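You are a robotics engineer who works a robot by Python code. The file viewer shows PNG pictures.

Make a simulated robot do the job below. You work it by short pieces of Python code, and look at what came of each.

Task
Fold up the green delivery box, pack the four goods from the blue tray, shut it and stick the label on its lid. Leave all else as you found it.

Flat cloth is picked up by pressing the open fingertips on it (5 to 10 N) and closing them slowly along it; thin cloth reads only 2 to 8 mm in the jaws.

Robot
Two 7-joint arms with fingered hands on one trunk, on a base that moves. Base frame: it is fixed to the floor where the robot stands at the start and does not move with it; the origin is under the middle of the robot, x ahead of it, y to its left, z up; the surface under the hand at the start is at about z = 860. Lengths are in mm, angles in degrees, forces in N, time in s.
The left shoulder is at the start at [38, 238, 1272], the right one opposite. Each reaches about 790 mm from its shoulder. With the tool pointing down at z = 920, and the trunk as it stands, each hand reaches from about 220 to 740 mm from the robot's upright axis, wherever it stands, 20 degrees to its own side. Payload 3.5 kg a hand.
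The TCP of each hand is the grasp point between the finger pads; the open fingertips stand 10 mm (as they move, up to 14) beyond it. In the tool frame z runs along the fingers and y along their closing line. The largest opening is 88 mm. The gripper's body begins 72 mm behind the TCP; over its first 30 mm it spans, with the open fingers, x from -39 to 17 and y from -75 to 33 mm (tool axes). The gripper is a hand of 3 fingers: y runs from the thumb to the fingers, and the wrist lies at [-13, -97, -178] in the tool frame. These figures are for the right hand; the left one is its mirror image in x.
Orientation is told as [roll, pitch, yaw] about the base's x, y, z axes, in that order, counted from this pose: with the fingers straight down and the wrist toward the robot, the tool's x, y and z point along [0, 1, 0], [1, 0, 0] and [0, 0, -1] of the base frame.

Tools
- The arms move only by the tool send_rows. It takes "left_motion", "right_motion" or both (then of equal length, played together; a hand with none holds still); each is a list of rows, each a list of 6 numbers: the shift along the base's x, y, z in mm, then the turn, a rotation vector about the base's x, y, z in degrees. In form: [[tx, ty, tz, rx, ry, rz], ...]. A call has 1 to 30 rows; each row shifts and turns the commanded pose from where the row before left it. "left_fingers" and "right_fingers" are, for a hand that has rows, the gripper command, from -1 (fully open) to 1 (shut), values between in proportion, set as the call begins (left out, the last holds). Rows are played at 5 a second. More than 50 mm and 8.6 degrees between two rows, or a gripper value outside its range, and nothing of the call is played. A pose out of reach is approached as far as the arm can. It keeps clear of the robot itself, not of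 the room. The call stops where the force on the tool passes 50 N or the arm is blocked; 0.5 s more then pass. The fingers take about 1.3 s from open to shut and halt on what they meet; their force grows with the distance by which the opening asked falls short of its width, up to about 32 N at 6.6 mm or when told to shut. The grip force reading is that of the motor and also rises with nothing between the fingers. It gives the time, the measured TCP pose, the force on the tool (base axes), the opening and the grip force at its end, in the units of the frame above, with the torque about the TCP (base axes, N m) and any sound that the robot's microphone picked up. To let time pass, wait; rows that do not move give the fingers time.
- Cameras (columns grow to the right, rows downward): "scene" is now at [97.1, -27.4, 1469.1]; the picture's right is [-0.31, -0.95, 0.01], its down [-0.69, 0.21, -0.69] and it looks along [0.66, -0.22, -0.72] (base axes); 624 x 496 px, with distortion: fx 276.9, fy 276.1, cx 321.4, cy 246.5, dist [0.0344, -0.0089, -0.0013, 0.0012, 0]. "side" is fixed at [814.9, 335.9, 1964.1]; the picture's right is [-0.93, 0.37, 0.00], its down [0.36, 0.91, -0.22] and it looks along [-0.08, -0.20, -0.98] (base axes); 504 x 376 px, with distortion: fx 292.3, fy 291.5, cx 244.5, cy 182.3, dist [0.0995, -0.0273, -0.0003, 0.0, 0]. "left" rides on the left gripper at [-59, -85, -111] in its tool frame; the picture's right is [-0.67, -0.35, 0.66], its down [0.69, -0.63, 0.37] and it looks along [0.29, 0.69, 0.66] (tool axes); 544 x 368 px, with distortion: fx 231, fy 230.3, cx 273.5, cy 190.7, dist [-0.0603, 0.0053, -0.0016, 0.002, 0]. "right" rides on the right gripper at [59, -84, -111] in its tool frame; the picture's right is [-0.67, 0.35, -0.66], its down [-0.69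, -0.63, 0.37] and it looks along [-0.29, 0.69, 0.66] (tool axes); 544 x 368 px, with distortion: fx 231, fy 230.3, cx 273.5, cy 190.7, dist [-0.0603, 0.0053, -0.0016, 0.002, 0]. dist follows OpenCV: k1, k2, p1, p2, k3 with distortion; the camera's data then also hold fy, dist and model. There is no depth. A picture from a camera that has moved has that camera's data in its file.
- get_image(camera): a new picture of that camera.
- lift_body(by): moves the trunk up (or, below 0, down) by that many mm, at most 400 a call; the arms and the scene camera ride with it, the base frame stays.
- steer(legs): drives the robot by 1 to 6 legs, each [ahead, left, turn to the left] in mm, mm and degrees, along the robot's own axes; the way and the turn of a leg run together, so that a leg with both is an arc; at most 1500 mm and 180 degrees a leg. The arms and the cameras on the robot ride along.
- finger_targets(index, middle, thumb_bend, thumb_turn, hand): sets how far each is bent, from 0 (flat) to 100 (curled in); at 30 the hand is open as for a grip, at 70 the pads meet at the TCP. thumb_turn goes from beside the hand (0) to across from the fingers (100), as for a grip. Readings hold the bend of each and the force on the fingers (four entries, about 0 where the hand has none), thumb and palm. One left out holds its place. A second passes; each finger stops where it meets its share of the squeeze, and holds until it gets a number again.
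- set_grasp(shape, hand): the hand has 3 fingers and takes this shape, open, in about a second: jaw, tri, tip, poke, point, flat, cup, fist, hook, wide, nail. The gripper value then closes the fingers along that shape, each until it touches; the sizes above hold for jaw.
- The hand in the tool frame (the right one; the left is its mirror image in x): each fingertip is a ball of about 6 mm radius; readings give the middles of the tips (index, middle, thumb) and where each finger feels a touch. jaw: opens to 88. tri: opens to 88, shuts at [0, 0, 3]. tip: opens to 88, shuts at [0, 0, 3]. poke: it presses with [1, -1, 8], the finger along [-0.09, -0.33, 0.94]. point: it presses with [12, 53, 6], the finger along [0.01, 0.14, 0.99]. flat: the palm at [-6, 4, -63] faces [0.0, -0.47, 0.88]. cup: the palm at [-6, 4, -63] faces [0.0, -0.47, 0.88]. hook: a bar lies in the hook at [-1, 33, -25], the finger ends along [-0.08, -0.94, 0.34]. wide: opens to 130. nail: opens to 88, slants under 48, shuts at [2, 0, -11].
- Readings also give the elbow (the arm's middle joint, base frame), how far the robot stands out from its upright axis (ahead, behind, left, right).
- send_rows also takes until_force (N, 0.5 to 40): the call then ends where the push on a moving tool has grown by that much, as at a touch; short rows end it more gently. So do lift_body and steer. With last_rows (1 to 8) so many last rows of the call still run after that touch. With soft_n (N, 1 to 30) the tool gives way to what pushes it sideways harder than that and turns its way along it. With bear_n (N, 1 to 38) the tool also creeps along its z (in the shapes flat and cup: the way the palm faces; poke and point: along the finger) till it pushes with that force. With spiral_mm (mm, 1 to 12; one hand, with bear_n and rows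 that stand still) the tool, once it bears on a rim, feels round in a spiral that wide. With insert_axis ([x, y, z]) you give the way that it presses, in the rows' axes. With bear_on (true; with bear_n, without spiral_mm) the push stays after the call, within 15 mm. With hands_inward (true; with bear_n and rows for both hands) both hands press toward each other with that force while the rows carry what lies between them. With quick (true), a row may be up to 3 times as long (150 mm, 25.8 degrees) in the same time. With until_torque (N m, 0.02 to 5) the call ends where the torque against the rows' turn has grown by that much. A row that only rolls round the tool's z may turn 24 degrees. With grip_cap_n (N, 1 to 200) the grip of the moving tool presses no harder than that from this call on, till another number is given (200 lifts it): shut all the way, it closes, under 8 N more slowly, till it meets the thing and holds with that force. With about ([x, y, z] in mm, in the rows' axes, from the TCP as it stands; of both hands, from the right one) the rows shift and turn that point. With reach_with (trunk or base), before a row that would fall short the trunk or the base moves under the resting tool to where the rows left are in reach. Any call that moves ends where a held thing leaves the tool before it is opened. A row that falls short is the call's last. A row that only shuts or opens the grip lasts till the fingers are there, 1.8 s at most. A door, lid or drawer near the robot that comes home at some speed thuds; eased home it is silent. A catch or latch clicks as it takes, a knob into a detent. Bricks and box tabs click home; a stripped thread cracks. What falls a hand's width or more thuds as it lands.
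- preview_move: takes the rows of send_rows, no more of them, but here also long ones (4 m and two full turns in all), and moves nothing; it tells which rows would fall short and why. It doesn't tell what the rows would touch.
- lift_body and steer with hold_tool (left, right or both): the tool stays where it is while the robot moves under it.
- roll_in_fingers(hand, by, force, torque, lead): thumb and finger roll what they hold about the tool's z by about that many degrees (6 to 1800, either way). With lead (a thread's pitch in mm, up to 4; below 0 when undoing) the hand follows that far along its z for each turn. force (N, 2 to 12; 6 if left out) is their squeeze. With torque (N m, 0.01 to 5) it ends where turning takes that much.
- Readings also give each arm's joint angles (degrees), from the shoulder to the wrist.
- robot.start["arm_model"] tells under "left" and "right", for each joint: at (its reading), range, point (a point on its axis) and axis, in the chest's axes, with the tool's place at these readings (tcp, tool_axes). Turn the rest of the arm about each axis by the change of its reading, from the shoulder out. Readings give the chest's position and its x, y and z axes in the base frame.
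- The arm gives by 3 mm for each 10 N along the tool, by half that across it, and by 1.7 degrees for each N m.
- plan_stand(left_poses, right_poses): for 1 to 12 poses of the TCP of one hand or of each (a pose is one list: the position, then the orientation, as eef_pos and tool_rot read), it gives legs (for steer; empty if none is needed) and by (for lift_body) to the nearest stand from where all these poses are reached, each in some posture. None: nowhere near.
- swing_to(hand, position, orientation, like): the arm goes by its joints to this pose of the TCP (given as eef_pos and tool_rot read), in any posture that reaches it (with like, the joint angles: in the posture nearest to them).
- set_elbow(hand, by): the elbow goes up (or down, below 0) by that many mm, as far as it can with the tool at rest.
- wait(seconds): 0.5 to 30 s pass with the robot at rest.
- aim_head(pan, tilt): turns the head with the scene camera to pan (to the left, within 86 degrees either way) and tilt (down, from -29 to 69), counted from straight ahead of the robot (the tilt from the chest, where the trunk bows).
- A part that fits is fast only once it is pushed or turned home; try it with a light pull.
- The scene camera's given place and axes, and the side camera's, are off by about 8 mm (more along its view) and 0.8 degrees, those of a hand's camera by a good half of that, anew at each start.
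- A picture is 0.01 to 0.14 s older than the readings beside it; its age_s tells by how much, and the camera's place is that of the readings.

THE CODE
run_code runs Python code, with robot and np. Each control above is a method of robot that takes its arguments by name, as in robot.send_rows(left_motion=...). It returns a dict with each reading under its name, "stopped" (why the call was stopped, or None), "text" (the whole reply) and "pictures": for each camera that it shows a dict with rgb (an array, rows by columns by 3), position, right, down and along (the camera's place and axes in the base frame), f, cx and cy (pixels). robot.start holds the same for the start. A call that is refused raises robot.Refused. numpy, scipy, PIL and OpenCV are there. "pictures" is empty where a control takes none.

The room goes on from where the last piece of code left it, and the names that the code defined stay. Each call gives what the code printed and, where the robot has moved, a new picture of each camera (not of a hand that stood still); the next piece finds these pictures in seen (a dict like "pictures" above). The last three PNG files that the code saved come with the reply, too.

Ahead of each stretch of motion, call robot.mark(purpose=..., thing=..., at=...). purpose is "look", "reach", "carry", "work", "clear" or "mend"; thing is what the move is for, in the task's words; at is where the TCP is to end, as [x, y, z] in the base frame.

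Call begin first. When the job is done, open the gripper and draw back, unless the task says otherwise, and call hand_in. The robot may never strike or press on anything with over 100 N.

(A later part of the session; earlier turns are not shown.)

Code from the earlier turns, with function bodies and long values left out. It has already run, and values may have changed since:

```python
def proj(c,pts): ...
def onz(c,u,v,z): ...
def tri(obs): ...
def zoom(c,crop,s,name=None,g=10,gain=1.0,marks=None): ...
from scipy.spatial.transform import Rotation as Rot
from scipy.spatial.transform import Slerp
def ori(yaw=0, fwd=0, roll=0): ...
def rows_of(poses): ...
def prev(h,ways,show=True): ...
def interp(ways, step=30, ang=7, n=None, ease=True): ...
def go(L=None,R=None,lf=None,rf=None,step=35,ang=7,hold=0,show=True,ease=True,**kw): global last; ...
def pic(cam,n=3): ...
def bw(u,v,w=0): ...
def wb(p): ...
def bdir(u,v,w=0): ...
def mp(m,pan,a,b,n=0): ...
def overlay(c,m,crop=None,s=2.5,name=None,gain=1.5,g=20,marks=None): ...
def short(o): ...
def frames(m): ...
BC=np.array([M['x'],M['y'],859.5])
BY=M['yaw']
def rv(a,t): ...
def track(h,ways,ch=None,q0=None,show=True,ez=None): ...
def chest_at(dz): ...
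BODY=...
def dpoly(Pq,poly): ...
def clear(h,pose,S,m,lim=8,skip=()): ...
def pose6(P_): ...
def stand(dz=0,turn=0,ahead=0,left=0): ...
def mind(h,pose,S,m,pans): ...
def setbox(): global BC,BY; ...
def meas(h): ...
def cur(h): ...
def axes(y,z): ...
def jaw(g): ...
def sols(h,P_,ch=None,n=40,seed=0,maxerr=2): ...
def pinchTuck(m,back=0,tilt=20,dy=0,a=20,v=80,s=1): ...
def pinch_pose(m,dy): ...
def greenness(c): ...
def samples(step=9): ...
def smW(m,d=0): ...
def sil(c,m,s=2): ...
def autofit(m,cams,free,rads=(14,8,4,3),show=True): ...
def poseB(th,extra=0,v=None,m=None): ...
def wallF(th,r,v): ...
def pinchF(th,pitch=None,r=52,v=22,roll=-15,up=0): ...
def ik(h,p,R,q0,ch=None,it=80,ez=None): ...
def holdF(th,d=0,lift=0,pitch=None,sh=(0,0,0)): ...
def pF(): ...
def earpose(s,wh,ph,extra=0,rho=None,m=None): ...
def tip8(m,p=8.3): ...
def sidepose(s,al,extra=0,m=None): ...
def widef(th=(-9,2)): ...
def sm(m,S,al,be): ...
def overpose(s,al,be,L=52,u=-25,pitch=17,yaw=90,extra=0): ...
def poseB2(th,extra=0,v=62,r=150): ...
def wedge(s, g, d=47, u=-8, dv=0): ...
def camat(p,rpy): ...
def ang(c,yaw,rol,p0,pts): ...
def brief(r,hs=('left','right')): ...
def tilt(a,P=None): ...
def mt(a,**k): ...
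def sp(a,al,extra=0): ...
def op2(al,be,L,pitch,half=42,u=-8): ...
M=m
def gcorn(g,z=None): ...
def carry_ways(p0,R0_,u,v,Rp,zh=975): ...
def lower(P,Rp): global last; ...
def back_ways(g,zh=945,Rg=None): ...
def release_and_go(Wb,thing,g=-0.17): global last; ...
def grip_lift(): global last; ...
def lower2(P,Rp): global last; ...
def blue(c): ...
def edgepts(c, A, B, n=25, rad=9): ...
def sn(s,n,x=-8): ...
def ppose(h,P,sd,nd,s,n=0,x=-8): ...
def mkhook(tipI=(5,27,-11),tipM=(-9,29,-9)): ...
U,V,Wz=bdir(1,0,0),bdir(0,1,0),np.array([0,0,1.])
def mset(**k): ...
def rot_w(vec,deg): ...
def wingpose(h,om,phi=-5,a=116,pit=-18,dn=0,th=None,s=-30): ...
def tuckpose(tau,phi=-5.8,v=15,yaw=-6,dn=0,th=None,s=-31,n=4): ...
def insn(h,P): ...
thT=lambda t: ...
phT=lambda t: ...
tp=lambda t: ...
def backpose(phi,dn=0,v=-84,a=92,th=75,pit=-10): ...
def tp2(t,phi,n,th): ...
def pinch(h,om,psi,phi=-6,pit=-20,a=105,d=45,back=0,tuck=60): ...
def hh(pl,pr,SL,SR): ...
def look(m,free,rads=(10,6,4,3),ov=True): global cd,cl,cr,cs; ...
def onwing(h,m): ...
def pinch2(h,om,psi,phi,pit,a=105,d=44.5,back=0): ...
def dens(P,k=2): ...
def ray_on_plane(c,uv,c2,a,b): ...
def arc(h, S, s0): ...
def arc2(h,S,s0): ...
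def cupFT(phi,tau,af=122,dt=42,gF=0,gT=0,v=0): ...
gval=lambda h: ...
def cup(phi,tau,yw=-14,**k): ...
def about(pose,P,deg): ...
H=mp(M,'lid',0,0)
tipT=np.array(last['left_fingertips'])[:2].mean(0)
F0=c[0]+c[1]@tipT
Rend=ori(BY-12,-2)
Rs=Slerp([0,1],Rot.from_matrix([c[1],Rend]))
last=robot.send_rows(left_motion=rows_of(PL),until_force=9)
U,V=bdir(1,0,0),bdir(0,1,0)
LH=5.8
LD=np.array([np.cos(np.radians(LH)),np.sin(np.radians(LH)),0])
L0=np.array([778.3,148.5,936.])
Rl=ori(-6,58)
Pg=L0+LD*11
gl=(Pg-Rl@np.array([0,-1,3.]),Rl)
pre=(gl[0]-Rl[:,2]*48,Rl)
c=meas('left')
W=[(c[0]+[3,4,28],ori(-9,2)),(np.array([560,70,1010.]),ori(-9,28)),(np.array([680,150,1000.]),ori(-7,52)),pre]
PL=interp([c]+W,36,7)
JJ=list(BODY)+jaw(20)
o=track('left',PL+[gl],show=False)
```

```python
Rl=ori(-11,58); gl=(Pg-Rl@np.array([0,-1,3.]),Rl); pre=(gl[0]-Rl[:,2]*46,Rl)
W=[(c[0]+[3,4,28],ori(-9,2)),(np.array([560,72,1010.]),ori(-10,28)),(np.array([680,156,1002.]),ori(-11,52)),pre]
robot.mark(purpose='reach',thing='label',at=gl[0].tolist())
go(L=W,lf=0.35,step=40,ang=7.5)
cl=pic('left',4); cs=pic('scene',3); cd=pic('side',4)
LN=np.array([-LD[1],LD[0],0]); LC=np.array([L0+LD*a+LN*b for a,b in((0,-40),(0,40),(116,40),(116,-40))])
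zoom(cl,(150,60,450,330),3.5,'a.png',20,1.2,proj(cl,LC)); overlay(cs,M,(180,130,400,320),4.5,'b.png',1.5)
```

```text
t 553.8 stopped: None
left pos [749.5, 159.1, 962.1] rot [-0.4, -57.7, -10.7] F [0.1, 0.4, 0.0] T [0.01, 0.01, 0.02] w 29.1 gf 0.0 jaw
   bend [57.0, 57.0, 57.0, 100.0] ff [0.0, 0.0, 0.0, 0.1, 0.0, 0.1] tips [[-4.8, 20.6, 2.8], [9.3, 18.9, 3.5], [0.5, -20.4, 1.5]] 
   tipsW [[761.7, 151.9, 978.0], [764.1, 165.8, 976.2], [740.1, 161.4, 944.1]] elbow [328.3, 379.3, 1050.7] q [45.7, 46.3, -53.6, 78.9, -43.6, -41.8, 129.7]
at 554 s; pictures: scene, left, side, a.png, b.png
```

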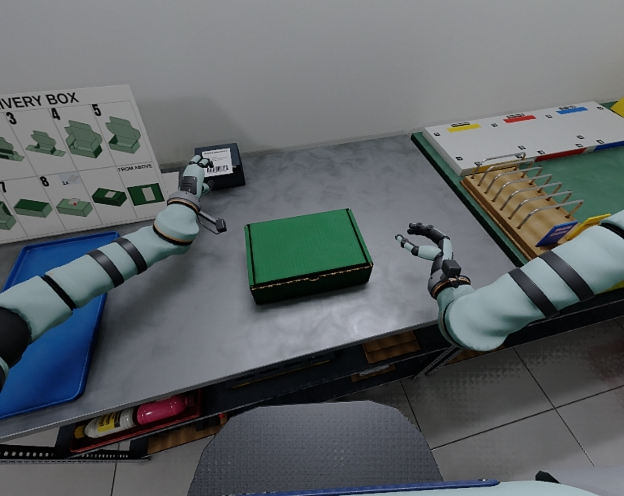

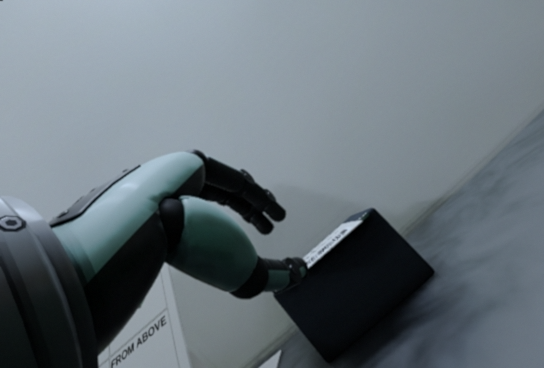

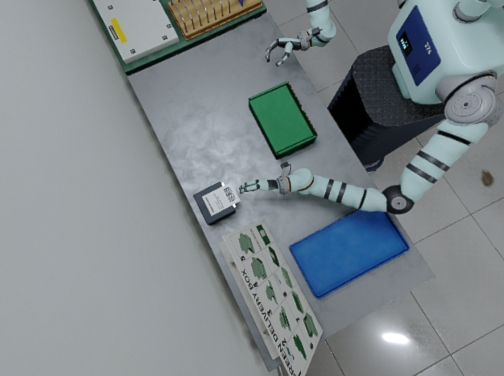

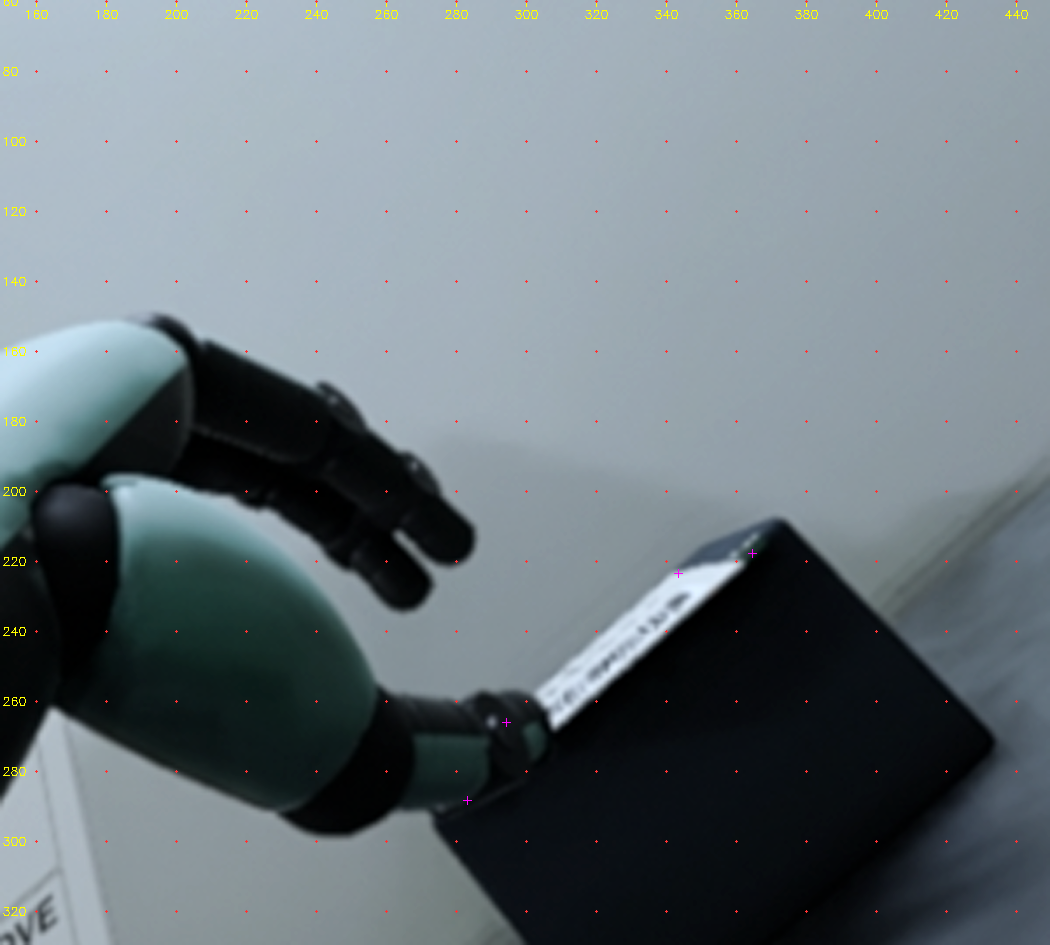

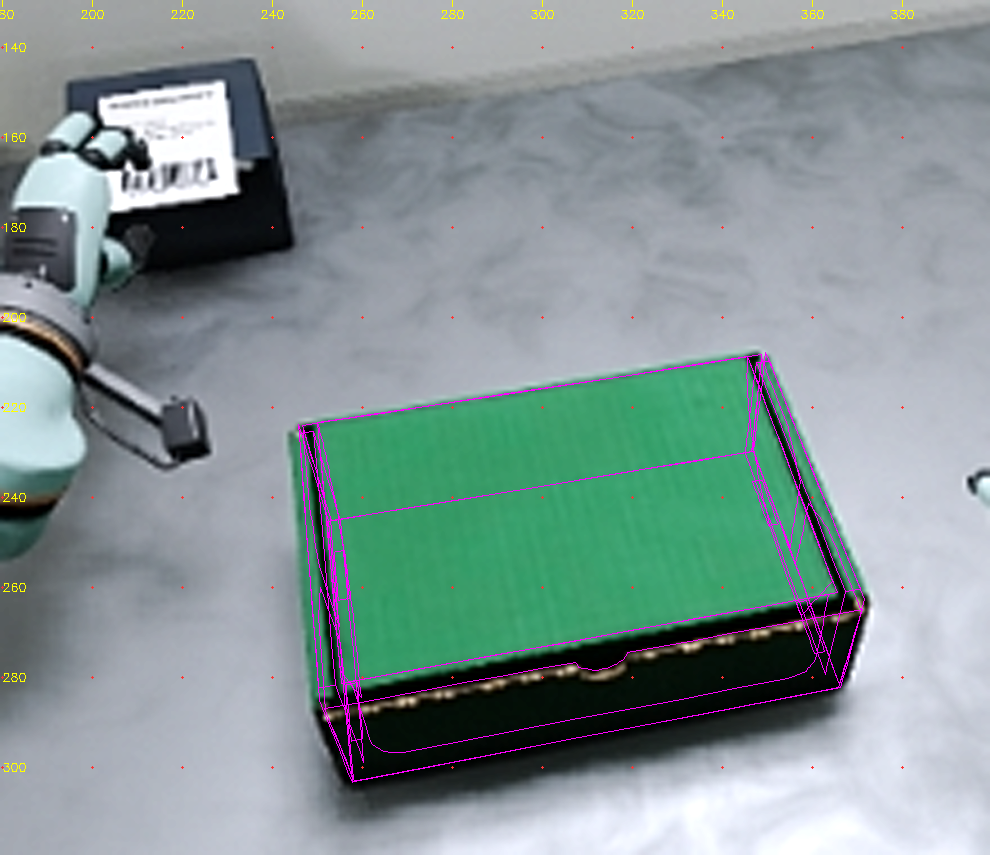

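```python
Pg=np.array([789.3,151.0,935.2]); gl=(Pg-Rl@np.array([0,-1,3.]),Rl)
go(L=[gl],step=14,hold=1)
cl=pic('left',3); zoom(cl,(200,120,480,330),3.8,'a.png',20,1.5)
print(np.round(gl[0],1))
```

```text
t 555.1 stopped: None
left pos [787.6, 149.3, 937.1] rot [0.5, -58.1, -11.0] F [0.2, 0.1, -0.7] T [0.0, 0.0, -0.01] w 29.1 gf 0.0 jaw
   bend [57.0, 57.0, 57.0, 100.0] ff [0.1, 0.1, 0.0, 0.1, 0.0, 0.0] tips [[-4.8, 20.6, 2.8], [9.3, 18.9, 3.5], [0.5, -20.4, 1.5]] 
   tipsW [[799.7, 142.1, 953.1], [802.0, 156.0, 951.3], [778.4, 151.6, 919.0]] elbow [348.6, 333.0, 1042.9] q [50.2, 37.5, -54.7, 60.5, -58.7, -37.3, 142.1]
[787.3 151.4 937.6]
at 555 s; pictures: scene, left, side, a.png
```

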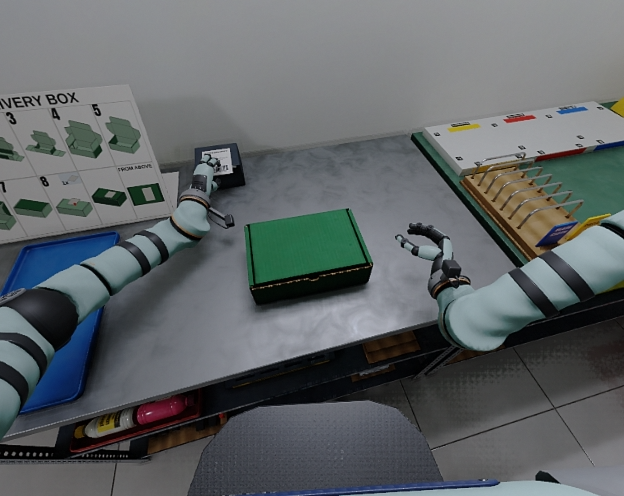

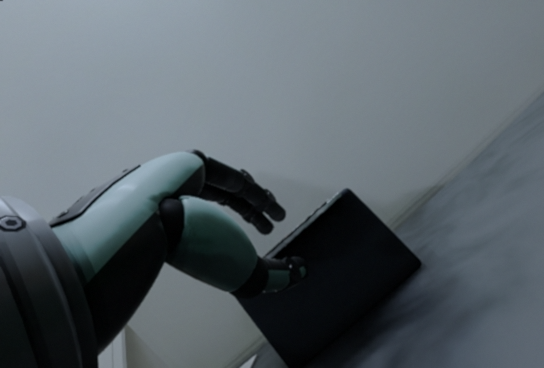

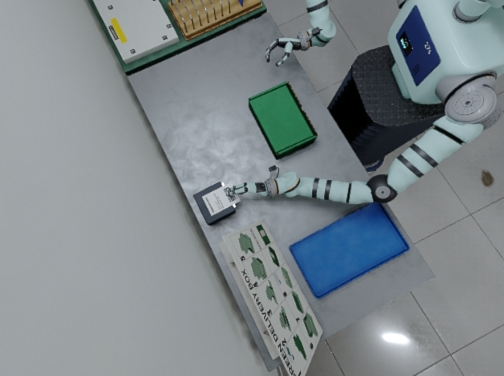

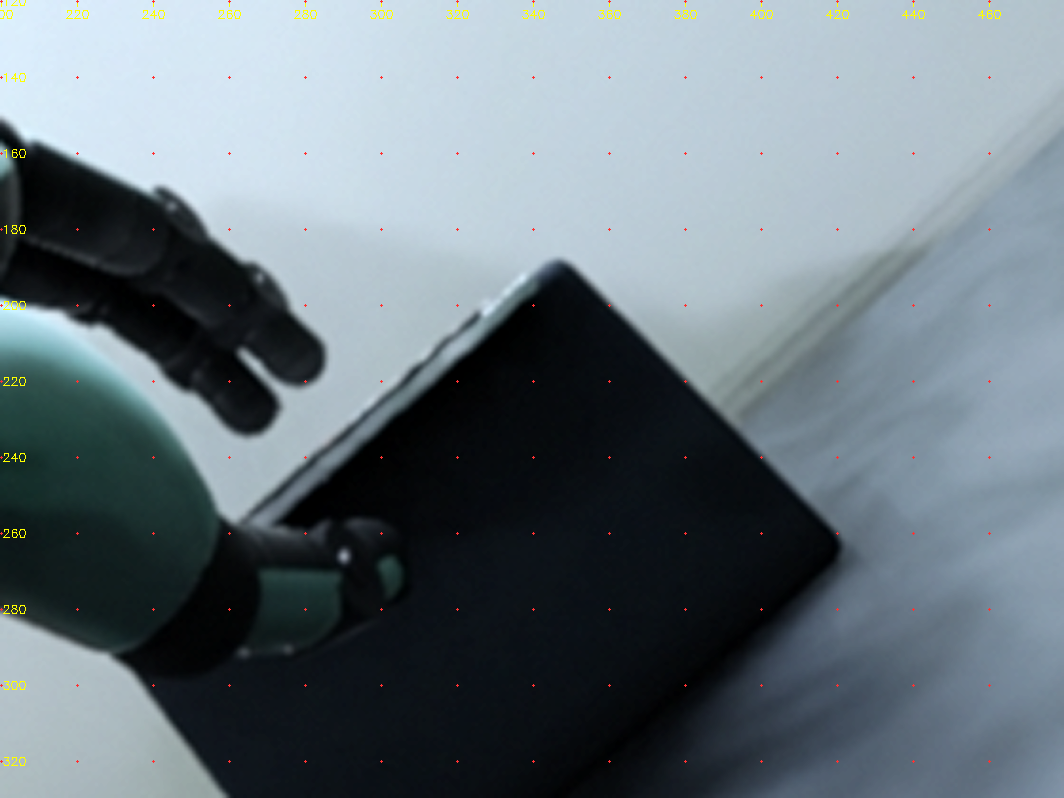

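```python
last=robot.send_rows(left_motion=[[0.]*6],left_fingers=1,grip_cap_n=8); brief(last,('left',))
if sum(last['left_finger forces'])<8:
    last=robot.send_rows(left_motion=[[0.]*6]*3); brief(last,('left',))
cl=pic('left',3); zoom(cl,(200,120,480,330),3.8,'a.png',20,1.5)
cs=pic('scene',3); zoom(cs,(180,135,255,200),12,'b.png',10,1.3)
```

```text
t 556.8 stopped: None
left pos [786.4, 151.3, 938.0] rot [0.6, -58.2, -11.1] F [0.2, -0.2, 3.1] T [0.0, -0.12, -0.01] w 0.7 gf 7.7 jaw
   bend [70.0, 70.0, 69.0, 100.0] ff [2.5, 5.5, 0.0, 0.0, 3.1, 0.0] tips [[-4.3, 5.1, 3.3], [9.5, 6.0, 3.5], [1.2, -6.9, 2.2]] 
   tipsW [[791.0, 146.0, 940.6], [794.2, 159.5, 941.3], [784.9, 152.8, 931.0]] elbow [350.8, 331.8, 1044.5] q [50.3, 37.6, -54.6, 60.5, -58.6, -37.4, 142.0]
  > left_mean force: [-0.28, 0.11, 0.33]
  > left_touch: [[-5.1, 2.0, 5.0], [10.6, 4.9, 8.4], [-0.1, -6.3, -6.5]]
  > right_mean force: [0.12, -0.12, -0.08]
at 557 s; pictures: scene, left, side, a.png, b.png
```

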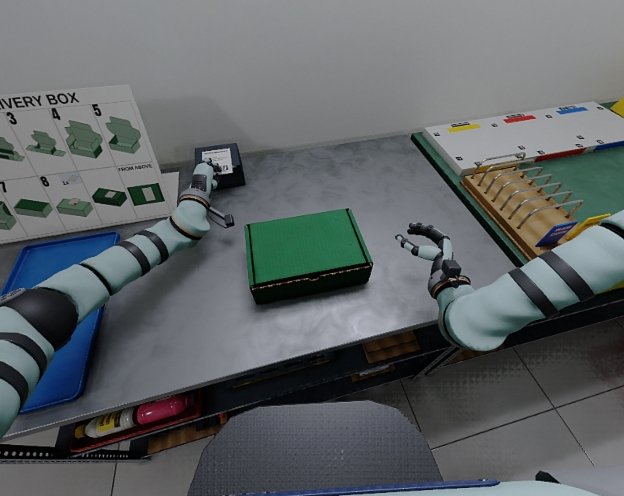

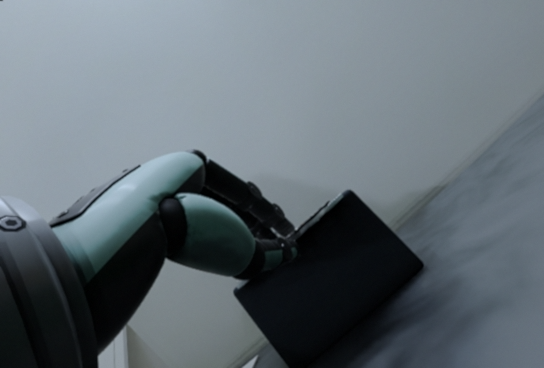

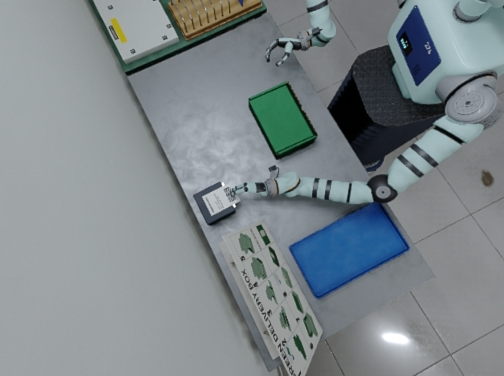

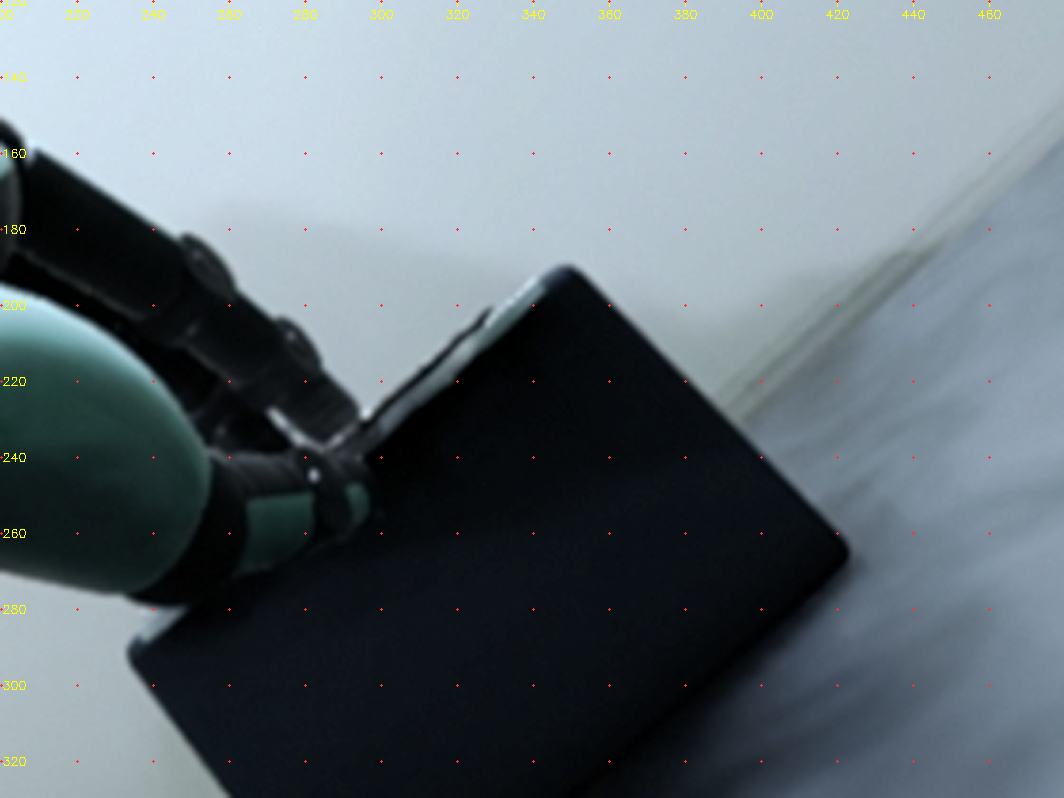

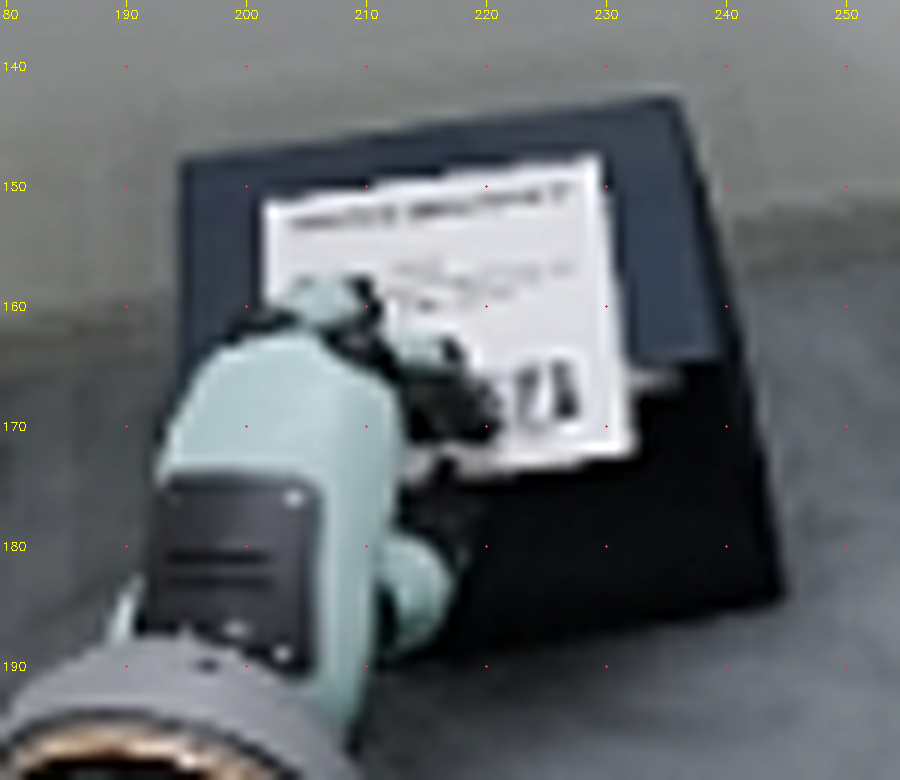

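```python
robot.mark(purpose='carry',thing='label',at=bw(-42,0,95).tolist())
d=-LD*np.cos(np.radians(25))+Wz*np.sin(np.radians(25))
last=robot.send_rows(left_motion=[[0,0,1,0,0,0],[0,0,0.5,0,0,0]]+[list(d*s)+[0,0,0] for s in (1.5,2,3,3,3)]+[[0.]*6]*2,grip_cap_n=12); brief(last,('left',))
cl=pic('left',3); zoom(cl,(200,120,480,330),3.8,'a.png',20,1.5)
cs=pic('scene',3); zoom(cs,(180,135,255,200),12,'b.png',10,1.3)
```

```text
t 558.7 stopped: None
left pos [775.8, 149.3, 943.6] rot [0.6, -58.2, -11.1] F [-2.4, -0.3, 1.7] T [-0.02, -0.04, 0.04] w 1.7 gf 12.1 jaw
   bend [71.0, 71.0, 69.0, 100.0] ff [6.5, 4.2, 0.1, 0.1, 9.3, 0.0] tips [[-5.7, 4.0, 2.7], [10.3, 3.4, 2.1], [-1.0, -5.0, 1.8]] 
   tipsW [[779.1, 142.9, 945.5], [781.2, 158.8, 945.4], [774.5, 148.5, 938.4]] elbow [343.8, 344.7, 1043.9] q [48.6, 39.5, -53.5, 65.9, -54.2, -38.3, 136.9]
  > left_mean force: [-1.42, -0.08, 1.42]
  > left_touch: [[-5.5, 1.3, 3.0], [8.4, 0.2, 3.5], [-0.4, -1.2, 0.8]]
  > right_mean force: [0.02, 0.11, -0.08]
at 559 s; pictures: scene, left, side, a.png, b.png
```

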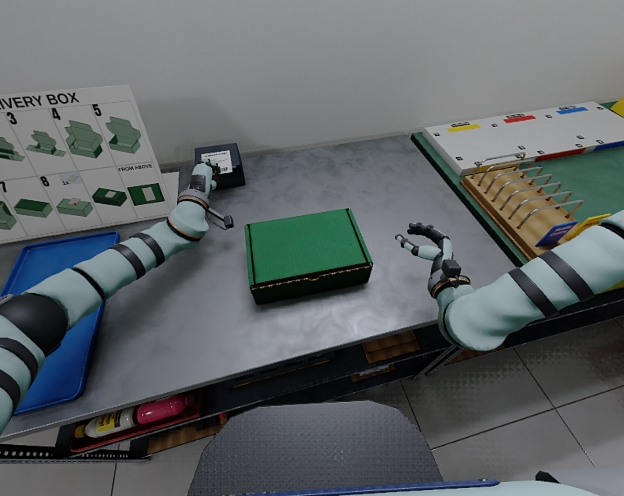

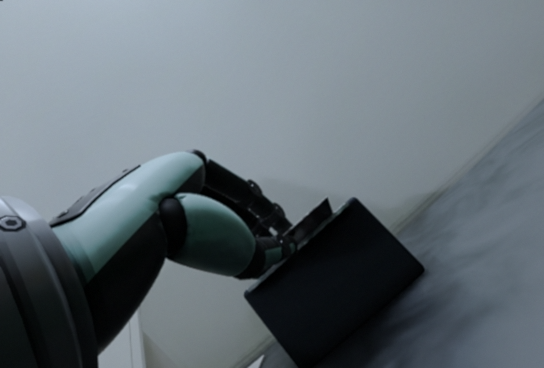

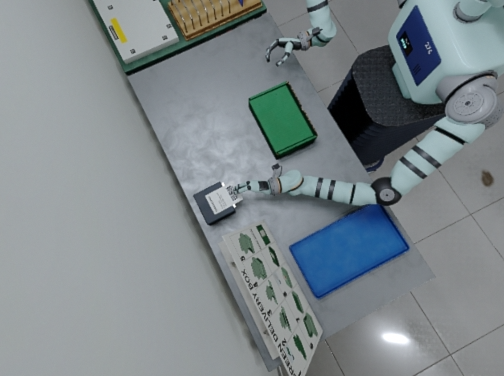

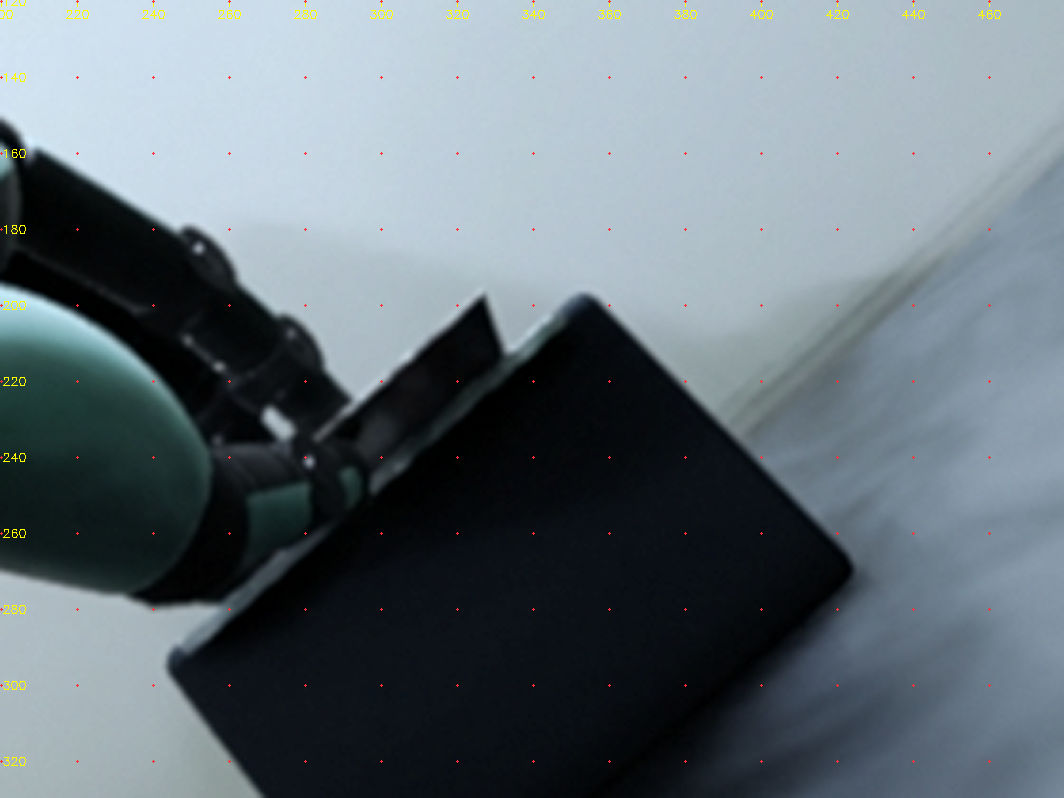

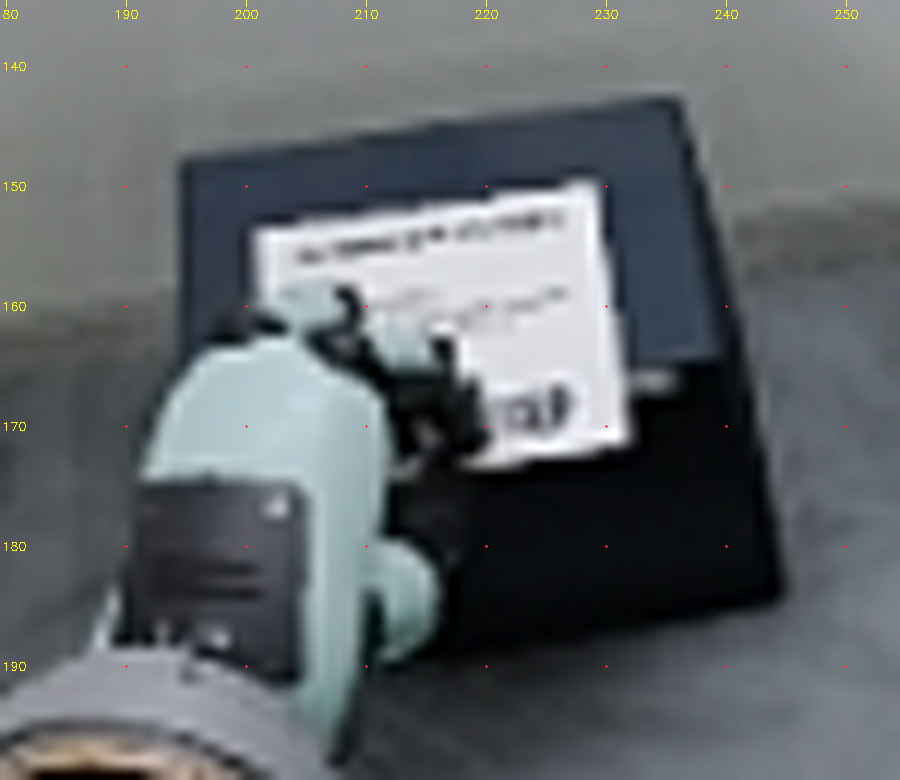

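```python
import inspect
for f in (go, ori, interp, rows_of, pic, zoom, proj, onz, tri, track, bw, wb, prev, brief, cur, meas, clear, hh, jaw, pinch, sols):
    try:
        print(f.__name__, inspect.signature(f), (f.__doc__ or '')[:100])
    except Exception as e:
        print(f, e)
cl=pic('left',1); cs=pic('scene',1); cd=pic('side',1)
from PIL import Image
Image.fromarray(cl['rgb']).resize((1088,736),Image.LANCZOS).save('a.png')
Image.fromarray(cs['rgb']).resize((1248,992),Image.LANCZOS).save('b.png')
Image.fromarray(cd['rgb']).resize((1008,752),Image.LANCZOS).save('c.png')
print(cur('left'), meas('left'))
```

```text
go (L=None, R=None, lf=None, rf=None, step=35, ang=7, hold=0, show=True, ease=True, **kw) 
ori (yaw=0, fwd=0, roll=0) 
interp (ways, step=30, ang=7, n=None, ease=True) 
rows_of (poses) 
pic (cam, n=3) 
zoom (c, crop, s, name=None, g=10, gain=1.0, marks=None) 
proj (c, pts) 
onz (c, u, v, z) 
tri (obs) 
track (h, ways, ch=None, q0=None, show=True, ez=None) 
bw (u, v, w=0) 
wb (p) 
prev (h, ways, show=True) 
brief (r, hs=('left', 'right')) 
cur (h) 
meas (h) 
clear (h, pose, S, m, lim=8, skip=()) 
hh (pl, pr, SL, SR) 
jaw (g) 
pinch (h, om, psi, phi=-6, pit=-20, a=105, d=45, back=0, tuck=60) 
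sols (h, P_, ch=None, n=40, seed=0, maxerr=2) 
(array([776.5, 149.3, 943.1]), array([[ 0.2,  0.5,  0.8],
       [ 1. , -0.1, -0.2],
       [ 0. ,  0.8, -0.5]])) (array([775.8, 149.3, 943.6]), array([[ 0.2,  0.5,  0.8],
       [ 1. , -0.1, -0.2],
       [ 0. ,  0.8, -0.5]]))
at 559 s; pictures: a.png, b.png, c.png
```

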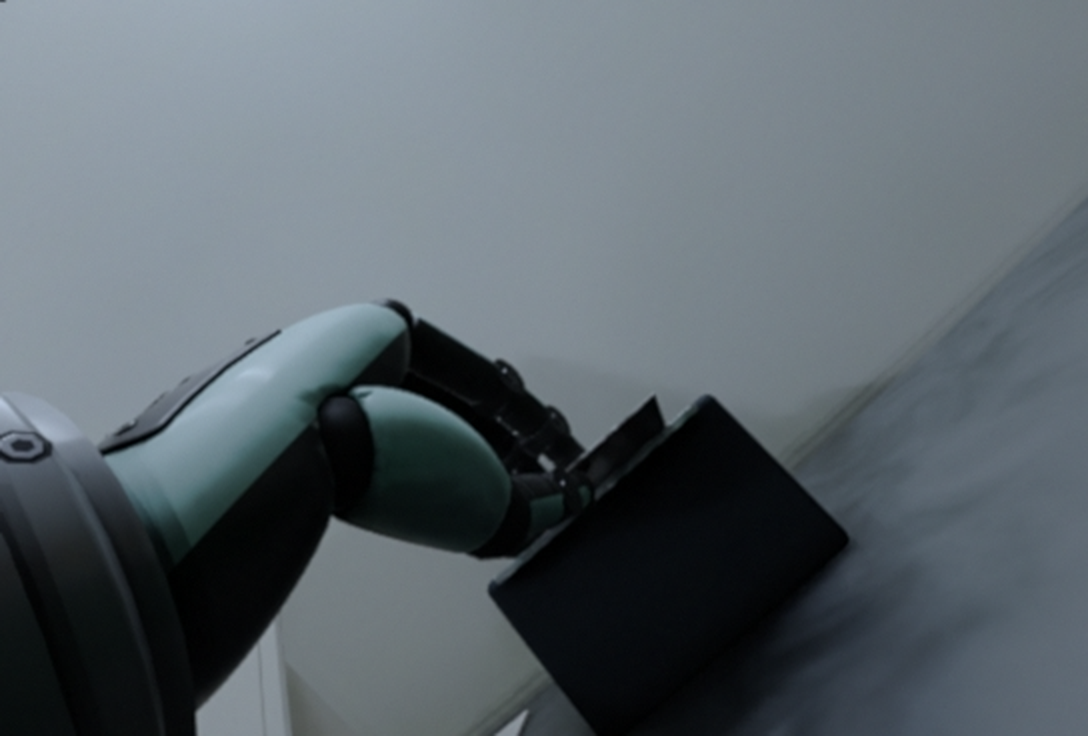

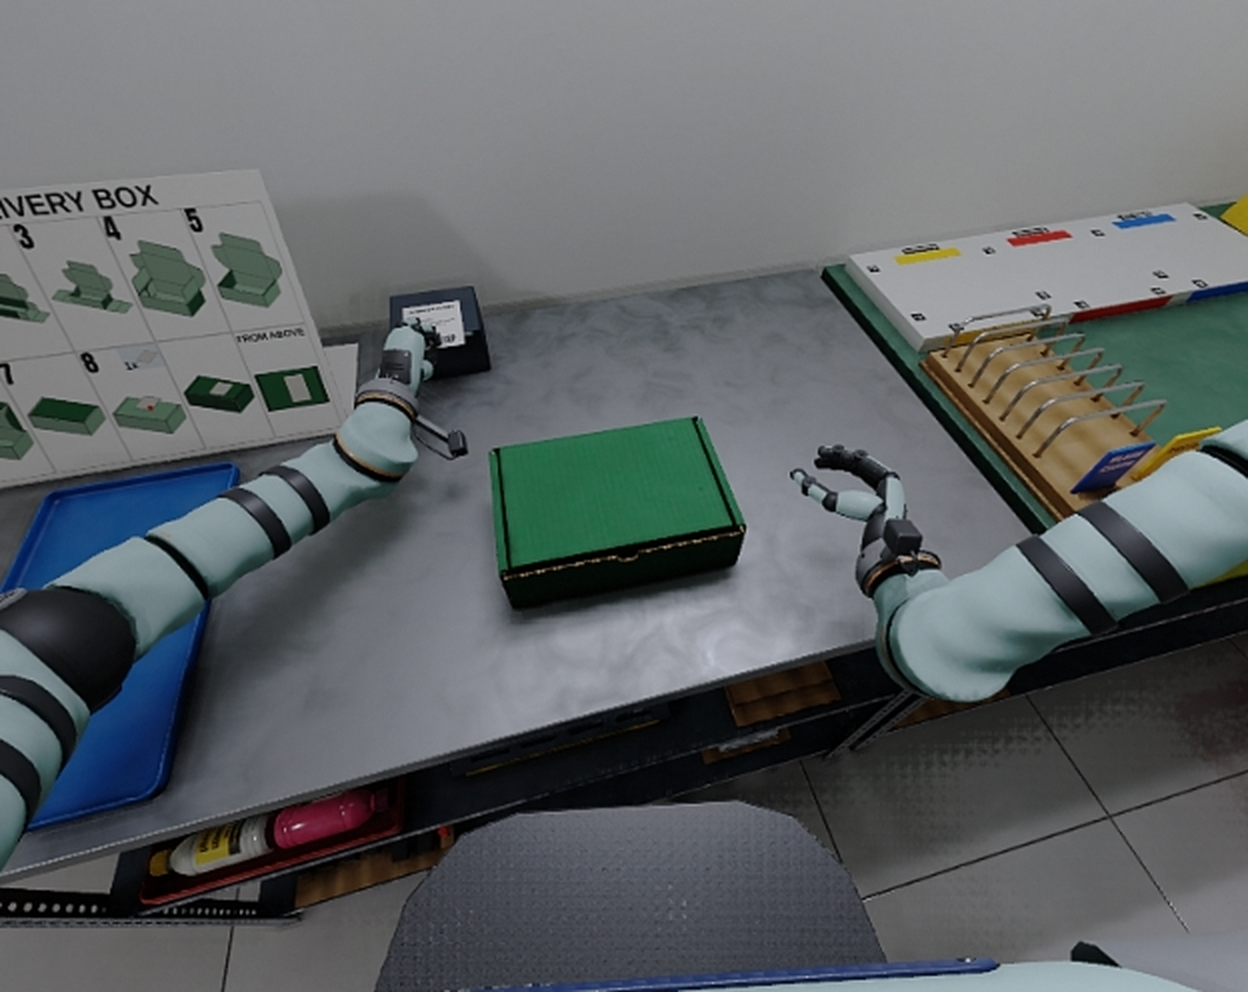

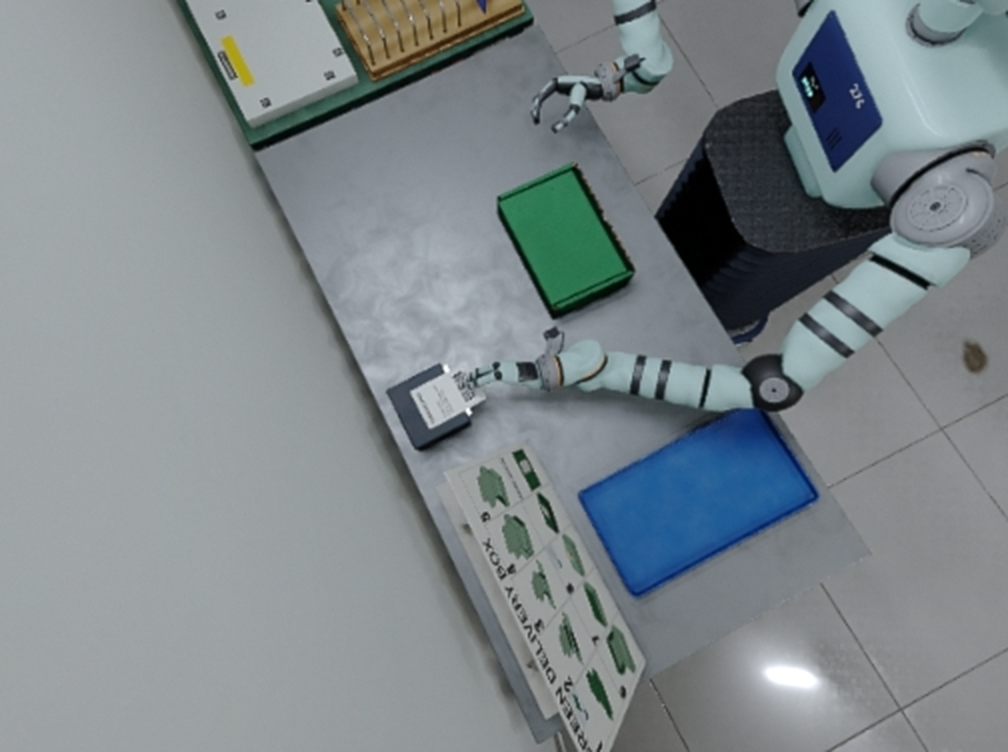

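```python
cs=pic('scene',4)
zoom(cs,(30,155,180,225),8,'a.png',g=0)
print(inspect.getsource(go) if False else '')
print(BC,BY, bw(-42,0,90))
print(last['text'])
```

```text
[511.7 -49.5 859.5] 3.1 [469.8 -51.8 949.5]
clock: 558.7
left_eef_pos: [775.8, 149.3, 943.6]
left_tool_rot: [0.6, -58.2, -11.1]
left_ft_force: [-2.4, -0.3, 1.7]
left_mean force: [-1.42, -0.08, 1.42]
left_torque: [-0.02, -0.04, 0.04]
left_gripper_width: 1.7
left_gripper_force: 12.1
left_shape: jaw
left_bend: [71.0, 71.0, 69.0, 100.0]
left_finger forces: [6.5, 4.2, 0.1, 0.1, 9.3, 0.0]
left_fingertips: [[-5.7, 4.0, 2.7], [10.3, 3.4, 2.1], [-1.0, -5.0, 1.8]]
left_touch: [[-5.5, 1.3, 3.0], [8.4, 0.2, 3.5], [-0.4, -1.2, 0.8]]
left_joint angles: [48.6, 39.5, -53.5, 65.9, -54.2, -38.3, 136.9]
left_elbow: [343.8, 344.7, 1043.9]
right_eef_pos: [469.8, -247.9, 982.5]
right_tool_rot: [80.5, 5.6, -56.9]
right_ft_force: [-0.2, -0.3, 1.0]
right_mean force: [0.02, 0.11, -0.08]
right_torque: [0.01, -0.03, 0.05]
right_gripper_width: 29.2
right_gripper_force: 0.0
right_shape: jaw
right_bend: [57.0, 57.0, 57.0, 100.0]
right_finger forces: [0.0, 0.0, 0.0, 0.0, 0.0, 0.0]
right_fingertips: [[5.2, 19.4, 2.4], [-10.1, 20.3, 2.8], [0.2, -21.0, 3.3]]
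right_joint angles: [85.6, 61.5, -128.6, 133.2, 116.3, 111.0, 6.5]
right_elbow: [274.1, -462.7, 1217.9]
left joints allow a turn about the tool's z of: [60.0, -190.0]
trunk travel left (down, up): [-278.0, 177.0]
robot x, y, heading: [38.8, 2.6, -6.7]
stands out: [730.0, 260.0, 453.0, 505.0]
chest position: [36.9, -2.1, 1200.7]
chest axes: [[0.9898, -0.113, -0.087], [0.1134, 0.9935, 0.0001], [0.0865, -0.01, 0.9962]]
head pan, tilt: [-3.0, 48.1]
at 559 s; pictures: a.png
```

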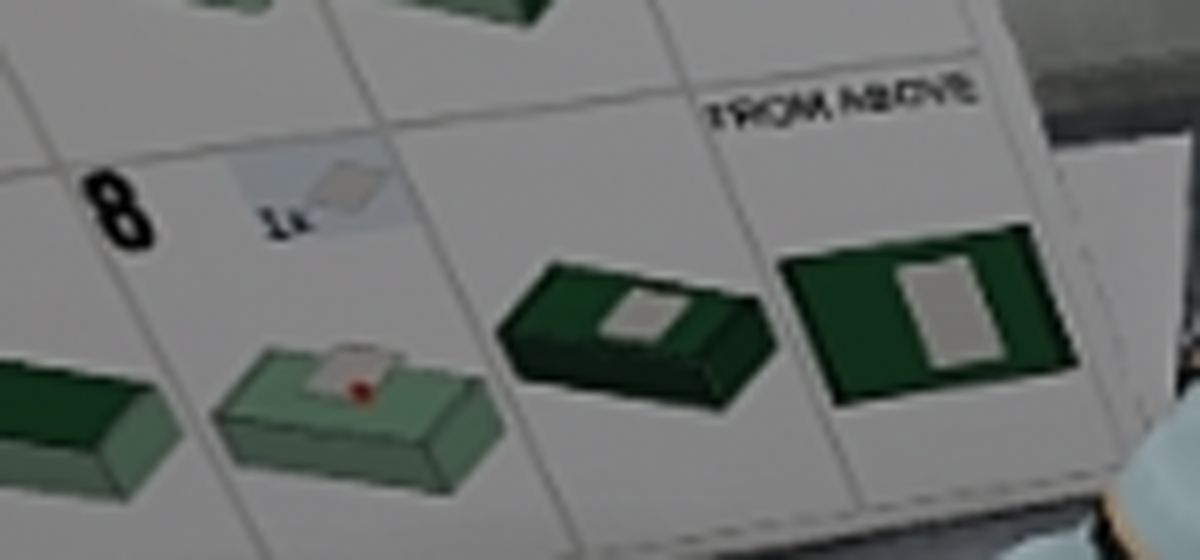

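```python
import cv2
src=np.array([(780,262),(1028,225),(1078,365),(835,408)],np.float32)
dst=np.array([(82,122),(82,-122),(-82,-122),(-82,122)],np.float32)
Hm=cv2.getPerspectiveTransform(src,dst)
lab=np.array([[(897,266),(968,256),(1005,358),(932,370)]],np.float32)
print(cv2.perspectiveTransform(lab,Hm))
print(M)
import types
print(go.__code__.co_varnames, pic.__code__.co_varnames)
p0,R0=cur('left')
W=[(p0,R0),(p0+np.array([-25,0,45]),ori(-11,58)),(p0+np.array([-80,-15,85]),ori(-11.5,58)),(bw(-30,40,165),ori(-13,58)),(bw(-42,0,150),ori(-13.7,58))]
track('left',W)
W2=[(bw(-42,0,150),ori(-13.7,58)),(bw(-42,0,92),ori(-13.7,58))]
track('left',W+W2[1:])
print(BODY if len(str(BODY))<2000 else len(BODY))
```

```text
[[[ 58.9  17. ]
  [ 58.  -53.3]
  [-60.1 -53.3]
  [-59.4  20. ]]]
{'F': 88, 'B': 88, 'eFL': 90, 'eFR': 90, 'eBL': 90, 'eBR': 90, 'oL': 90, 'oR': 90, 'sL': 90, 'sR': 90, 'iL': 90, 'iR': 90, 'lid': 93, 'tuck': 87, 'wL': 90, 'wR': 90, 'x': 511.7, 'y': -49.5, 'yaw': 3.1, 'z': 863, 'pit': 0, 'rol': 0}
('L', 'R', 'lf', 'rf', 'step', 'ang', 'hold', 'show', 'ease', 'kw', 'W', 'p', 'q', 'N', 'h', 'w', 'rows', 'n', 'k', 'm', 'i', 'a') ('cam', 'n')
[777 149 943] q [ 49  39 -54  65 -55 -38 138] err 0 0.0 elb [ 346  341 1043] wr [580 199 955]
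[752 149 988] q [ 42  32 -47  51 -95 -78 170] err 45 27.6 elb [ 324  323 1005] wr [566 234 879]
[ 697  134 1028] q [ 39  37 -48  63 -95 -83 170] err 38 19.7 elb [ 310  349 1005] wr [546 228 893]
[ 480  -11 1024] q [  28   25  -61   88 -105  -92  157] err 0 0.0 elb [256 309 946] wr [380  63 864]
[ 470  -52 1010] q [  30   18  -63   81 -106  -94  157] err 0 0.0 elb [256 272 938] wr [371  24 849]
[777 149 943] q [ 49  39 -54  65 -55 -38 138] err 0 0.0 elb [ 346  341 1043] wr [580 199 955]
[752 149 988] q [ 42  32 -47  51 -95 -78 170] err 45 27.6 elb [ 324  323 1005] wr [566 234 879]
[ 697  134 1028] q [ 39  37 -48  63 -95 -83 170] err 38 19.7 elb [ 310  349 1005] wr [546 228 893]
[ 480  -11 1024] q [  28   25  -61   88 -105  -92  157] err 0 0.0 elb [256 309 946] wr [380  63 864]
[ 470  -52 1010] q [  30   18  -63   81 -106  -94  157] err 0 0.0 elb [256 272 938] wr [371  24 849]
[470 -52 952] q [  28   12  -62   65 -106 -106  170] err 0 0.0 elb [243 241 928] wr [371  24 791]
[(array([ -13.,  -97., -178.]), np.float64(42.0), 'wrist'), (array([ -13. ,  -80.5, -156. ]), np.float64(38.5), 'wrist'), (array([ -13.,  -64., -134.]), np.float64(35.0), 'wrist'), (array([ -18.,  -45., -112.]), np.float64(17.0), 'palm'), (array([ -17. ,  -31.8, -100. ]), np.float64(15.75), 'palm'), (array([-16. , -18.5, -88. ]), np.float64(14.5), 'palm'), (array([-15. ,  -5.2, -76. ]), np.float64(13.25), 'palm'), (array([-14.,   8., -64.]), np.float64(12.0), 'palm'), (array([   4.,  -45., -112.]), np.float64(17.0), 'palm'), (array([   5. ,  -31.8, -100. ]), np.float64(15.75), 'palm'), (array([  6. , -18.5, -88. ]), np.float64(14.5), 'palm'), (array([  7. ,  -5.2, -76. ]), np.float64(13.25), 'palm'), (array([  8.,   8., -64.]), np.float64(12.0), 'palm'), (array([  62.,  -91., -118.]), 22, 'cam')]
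at 559 s; pictures: none, as the robot has not moved
```

```python
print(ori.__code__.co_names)
R0=np.array([[0,1,0],[1,0,0],[0,0,-1.]])
print(ori(-11,58), cur('left')[1])
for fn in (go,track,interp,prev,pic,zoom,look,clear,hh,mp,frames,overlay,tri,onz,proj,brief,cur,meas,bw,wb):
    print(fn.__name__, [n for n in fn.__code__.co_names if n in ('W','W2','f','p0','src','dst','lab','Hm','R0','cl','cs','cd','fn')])
pc,Rc=cur('left')
Wy=[(pc,Rc),(pc+np.array([-25,0,45]),ori(-11,58)),(pc+np.array([-80,-15,85]),ori(-11.5,58)),(bw(-30,40,165),ori(-13,58)),(bw(-42,-15,150),ori(-13.7,58)),(bw(-42,-15,92),ori(-13.7,58))]
track('left',Wy)
```

```text
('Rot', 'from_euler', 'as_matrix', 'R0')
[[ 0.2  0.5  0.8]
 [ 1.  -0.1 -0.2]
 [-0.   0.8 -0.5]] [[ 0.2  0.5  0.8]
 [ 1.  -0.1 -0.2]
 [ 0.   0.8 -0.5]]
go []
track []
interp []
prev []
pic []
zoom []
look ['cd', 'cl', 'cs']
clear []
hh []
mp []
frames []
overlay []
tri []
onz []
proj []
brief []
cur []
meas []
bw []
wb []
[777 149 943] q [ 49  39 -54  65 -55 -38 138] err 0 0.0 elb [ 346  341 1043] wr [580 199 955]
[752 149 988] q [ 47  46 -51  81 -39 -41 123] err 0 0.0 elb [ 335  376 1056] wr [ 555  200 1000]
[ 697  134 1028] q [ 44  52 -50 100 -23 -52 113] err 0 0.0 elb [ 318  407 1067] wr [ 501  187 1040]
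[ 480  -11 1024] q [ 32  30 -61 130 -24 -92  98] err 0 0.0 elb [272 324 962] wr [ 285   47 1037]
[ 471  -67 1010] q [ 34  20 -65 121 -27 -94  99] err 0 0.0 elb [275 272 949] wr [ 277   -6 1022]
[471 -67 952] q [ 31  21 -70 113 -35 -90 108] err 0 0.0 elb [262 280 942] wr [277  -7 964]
at 559 s; pictures: none, as the robot has not moved
```

```python
tgt=pc+np.array([-90,-20,95])
robot.mark(purpose='carry',thing='label',at=[float(x) for x in tgt])
last=go(L=[(pc+np.array([-22,-2,40]),ori(-11,58)),(tgt,ori(-11.5,58))],step=16)
brief(last,('left',))
cl=pic('left',2); cs=pic('scene',2); cd=pic('side',2)
pm,Rm=meas('left')
def around(c,p,r,s,name,gain=1.0,marks=None):
    u,v=proj(c,np.array([p]))[0]
    h,w=c['rgb'].shape[:2]
    x0=int(max(0,min(w-2*r,u-r))); y0=int(max(0,min(h-2*r,v-r)))
    zoom(c,(x0,y0,x0+2*r,y0+2*r),s,name,gain=gain,marks=marks)
around(cl,pm+Rm[:,2]*30,110,4,'a.png',gain=1.6)
around(cs,pm+Rm[:,2]*30,50,8,'b.png')
around(cd,pm+Rm[:,2]*30,40,10,'c.png')
```

```text
t 561.2 stopped: None
left pos [686.6, 129.8, 1038.2] rot [-0.1, -57.9, -11.1] F [0.1, -0.4, 0.2] T [0.01, 0.0, 0.03] w 1.6 gf 11.9 jaw
   bend [71.0, 71.0, 69.0, 100.0] ff [5.5, 3.3, 0.0, 0.1, 9.4, 0.1] tips [[-5.7, 4.0, 2.7], [10.3, 3.4, 2.1], [-0.4, -5.6, 1.0]] 
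   tipsW [[689.8, 123.4, 1040.2], [692.1, 139.2, 1040.0], [684.4, 129.8, 1032.9]] elbow [317.3, 410.7, 1075.3] q [44.4, 53.8, -50.6, 104.4, -19.4, -55.9, 111.8]
  > left_touch: [[-5.8, 0.1, 2.0], [8.9, -0.8, 1.8], [0.1, -1.1, 1.4]]
t 561.2 stopped: None
left pos [686.6, 129.8, 1038.2] rot [-0.1, -57.9, -11.1] F [0.1, -0.4, 0.2] T [0.01, 0.0, 0.03] w 1.6 gf 11.9 jaw
   bend [71.0, 71.0, 69.0, 100.0] ff [5.5, 3.3, 0.0, 0.1, 9.4, 0.1] tips [[-5.7, 4.0, 2.7], [10.3, 3.4, 2.1], [-0.4, -5.6, 1.0]] 
   tipsW [[689.8, 123.4, 1040.2], [692.1, 139.2, 1040.0], [684.4, 129.8, 1032.9]] elbow [317.3, 410.7, 1075.3] q [44.4, 53.8, -50.6, 104.4, -19.4, -55.9, 111.8]
  > left_touch: [[-5.8, 0.1, 2.0], [8.9, -0.8, 1.8], [0.1, -1.1, 1.4]]
at 561 s; pictures: scene, left, side, a.png, b.png, c.png
```

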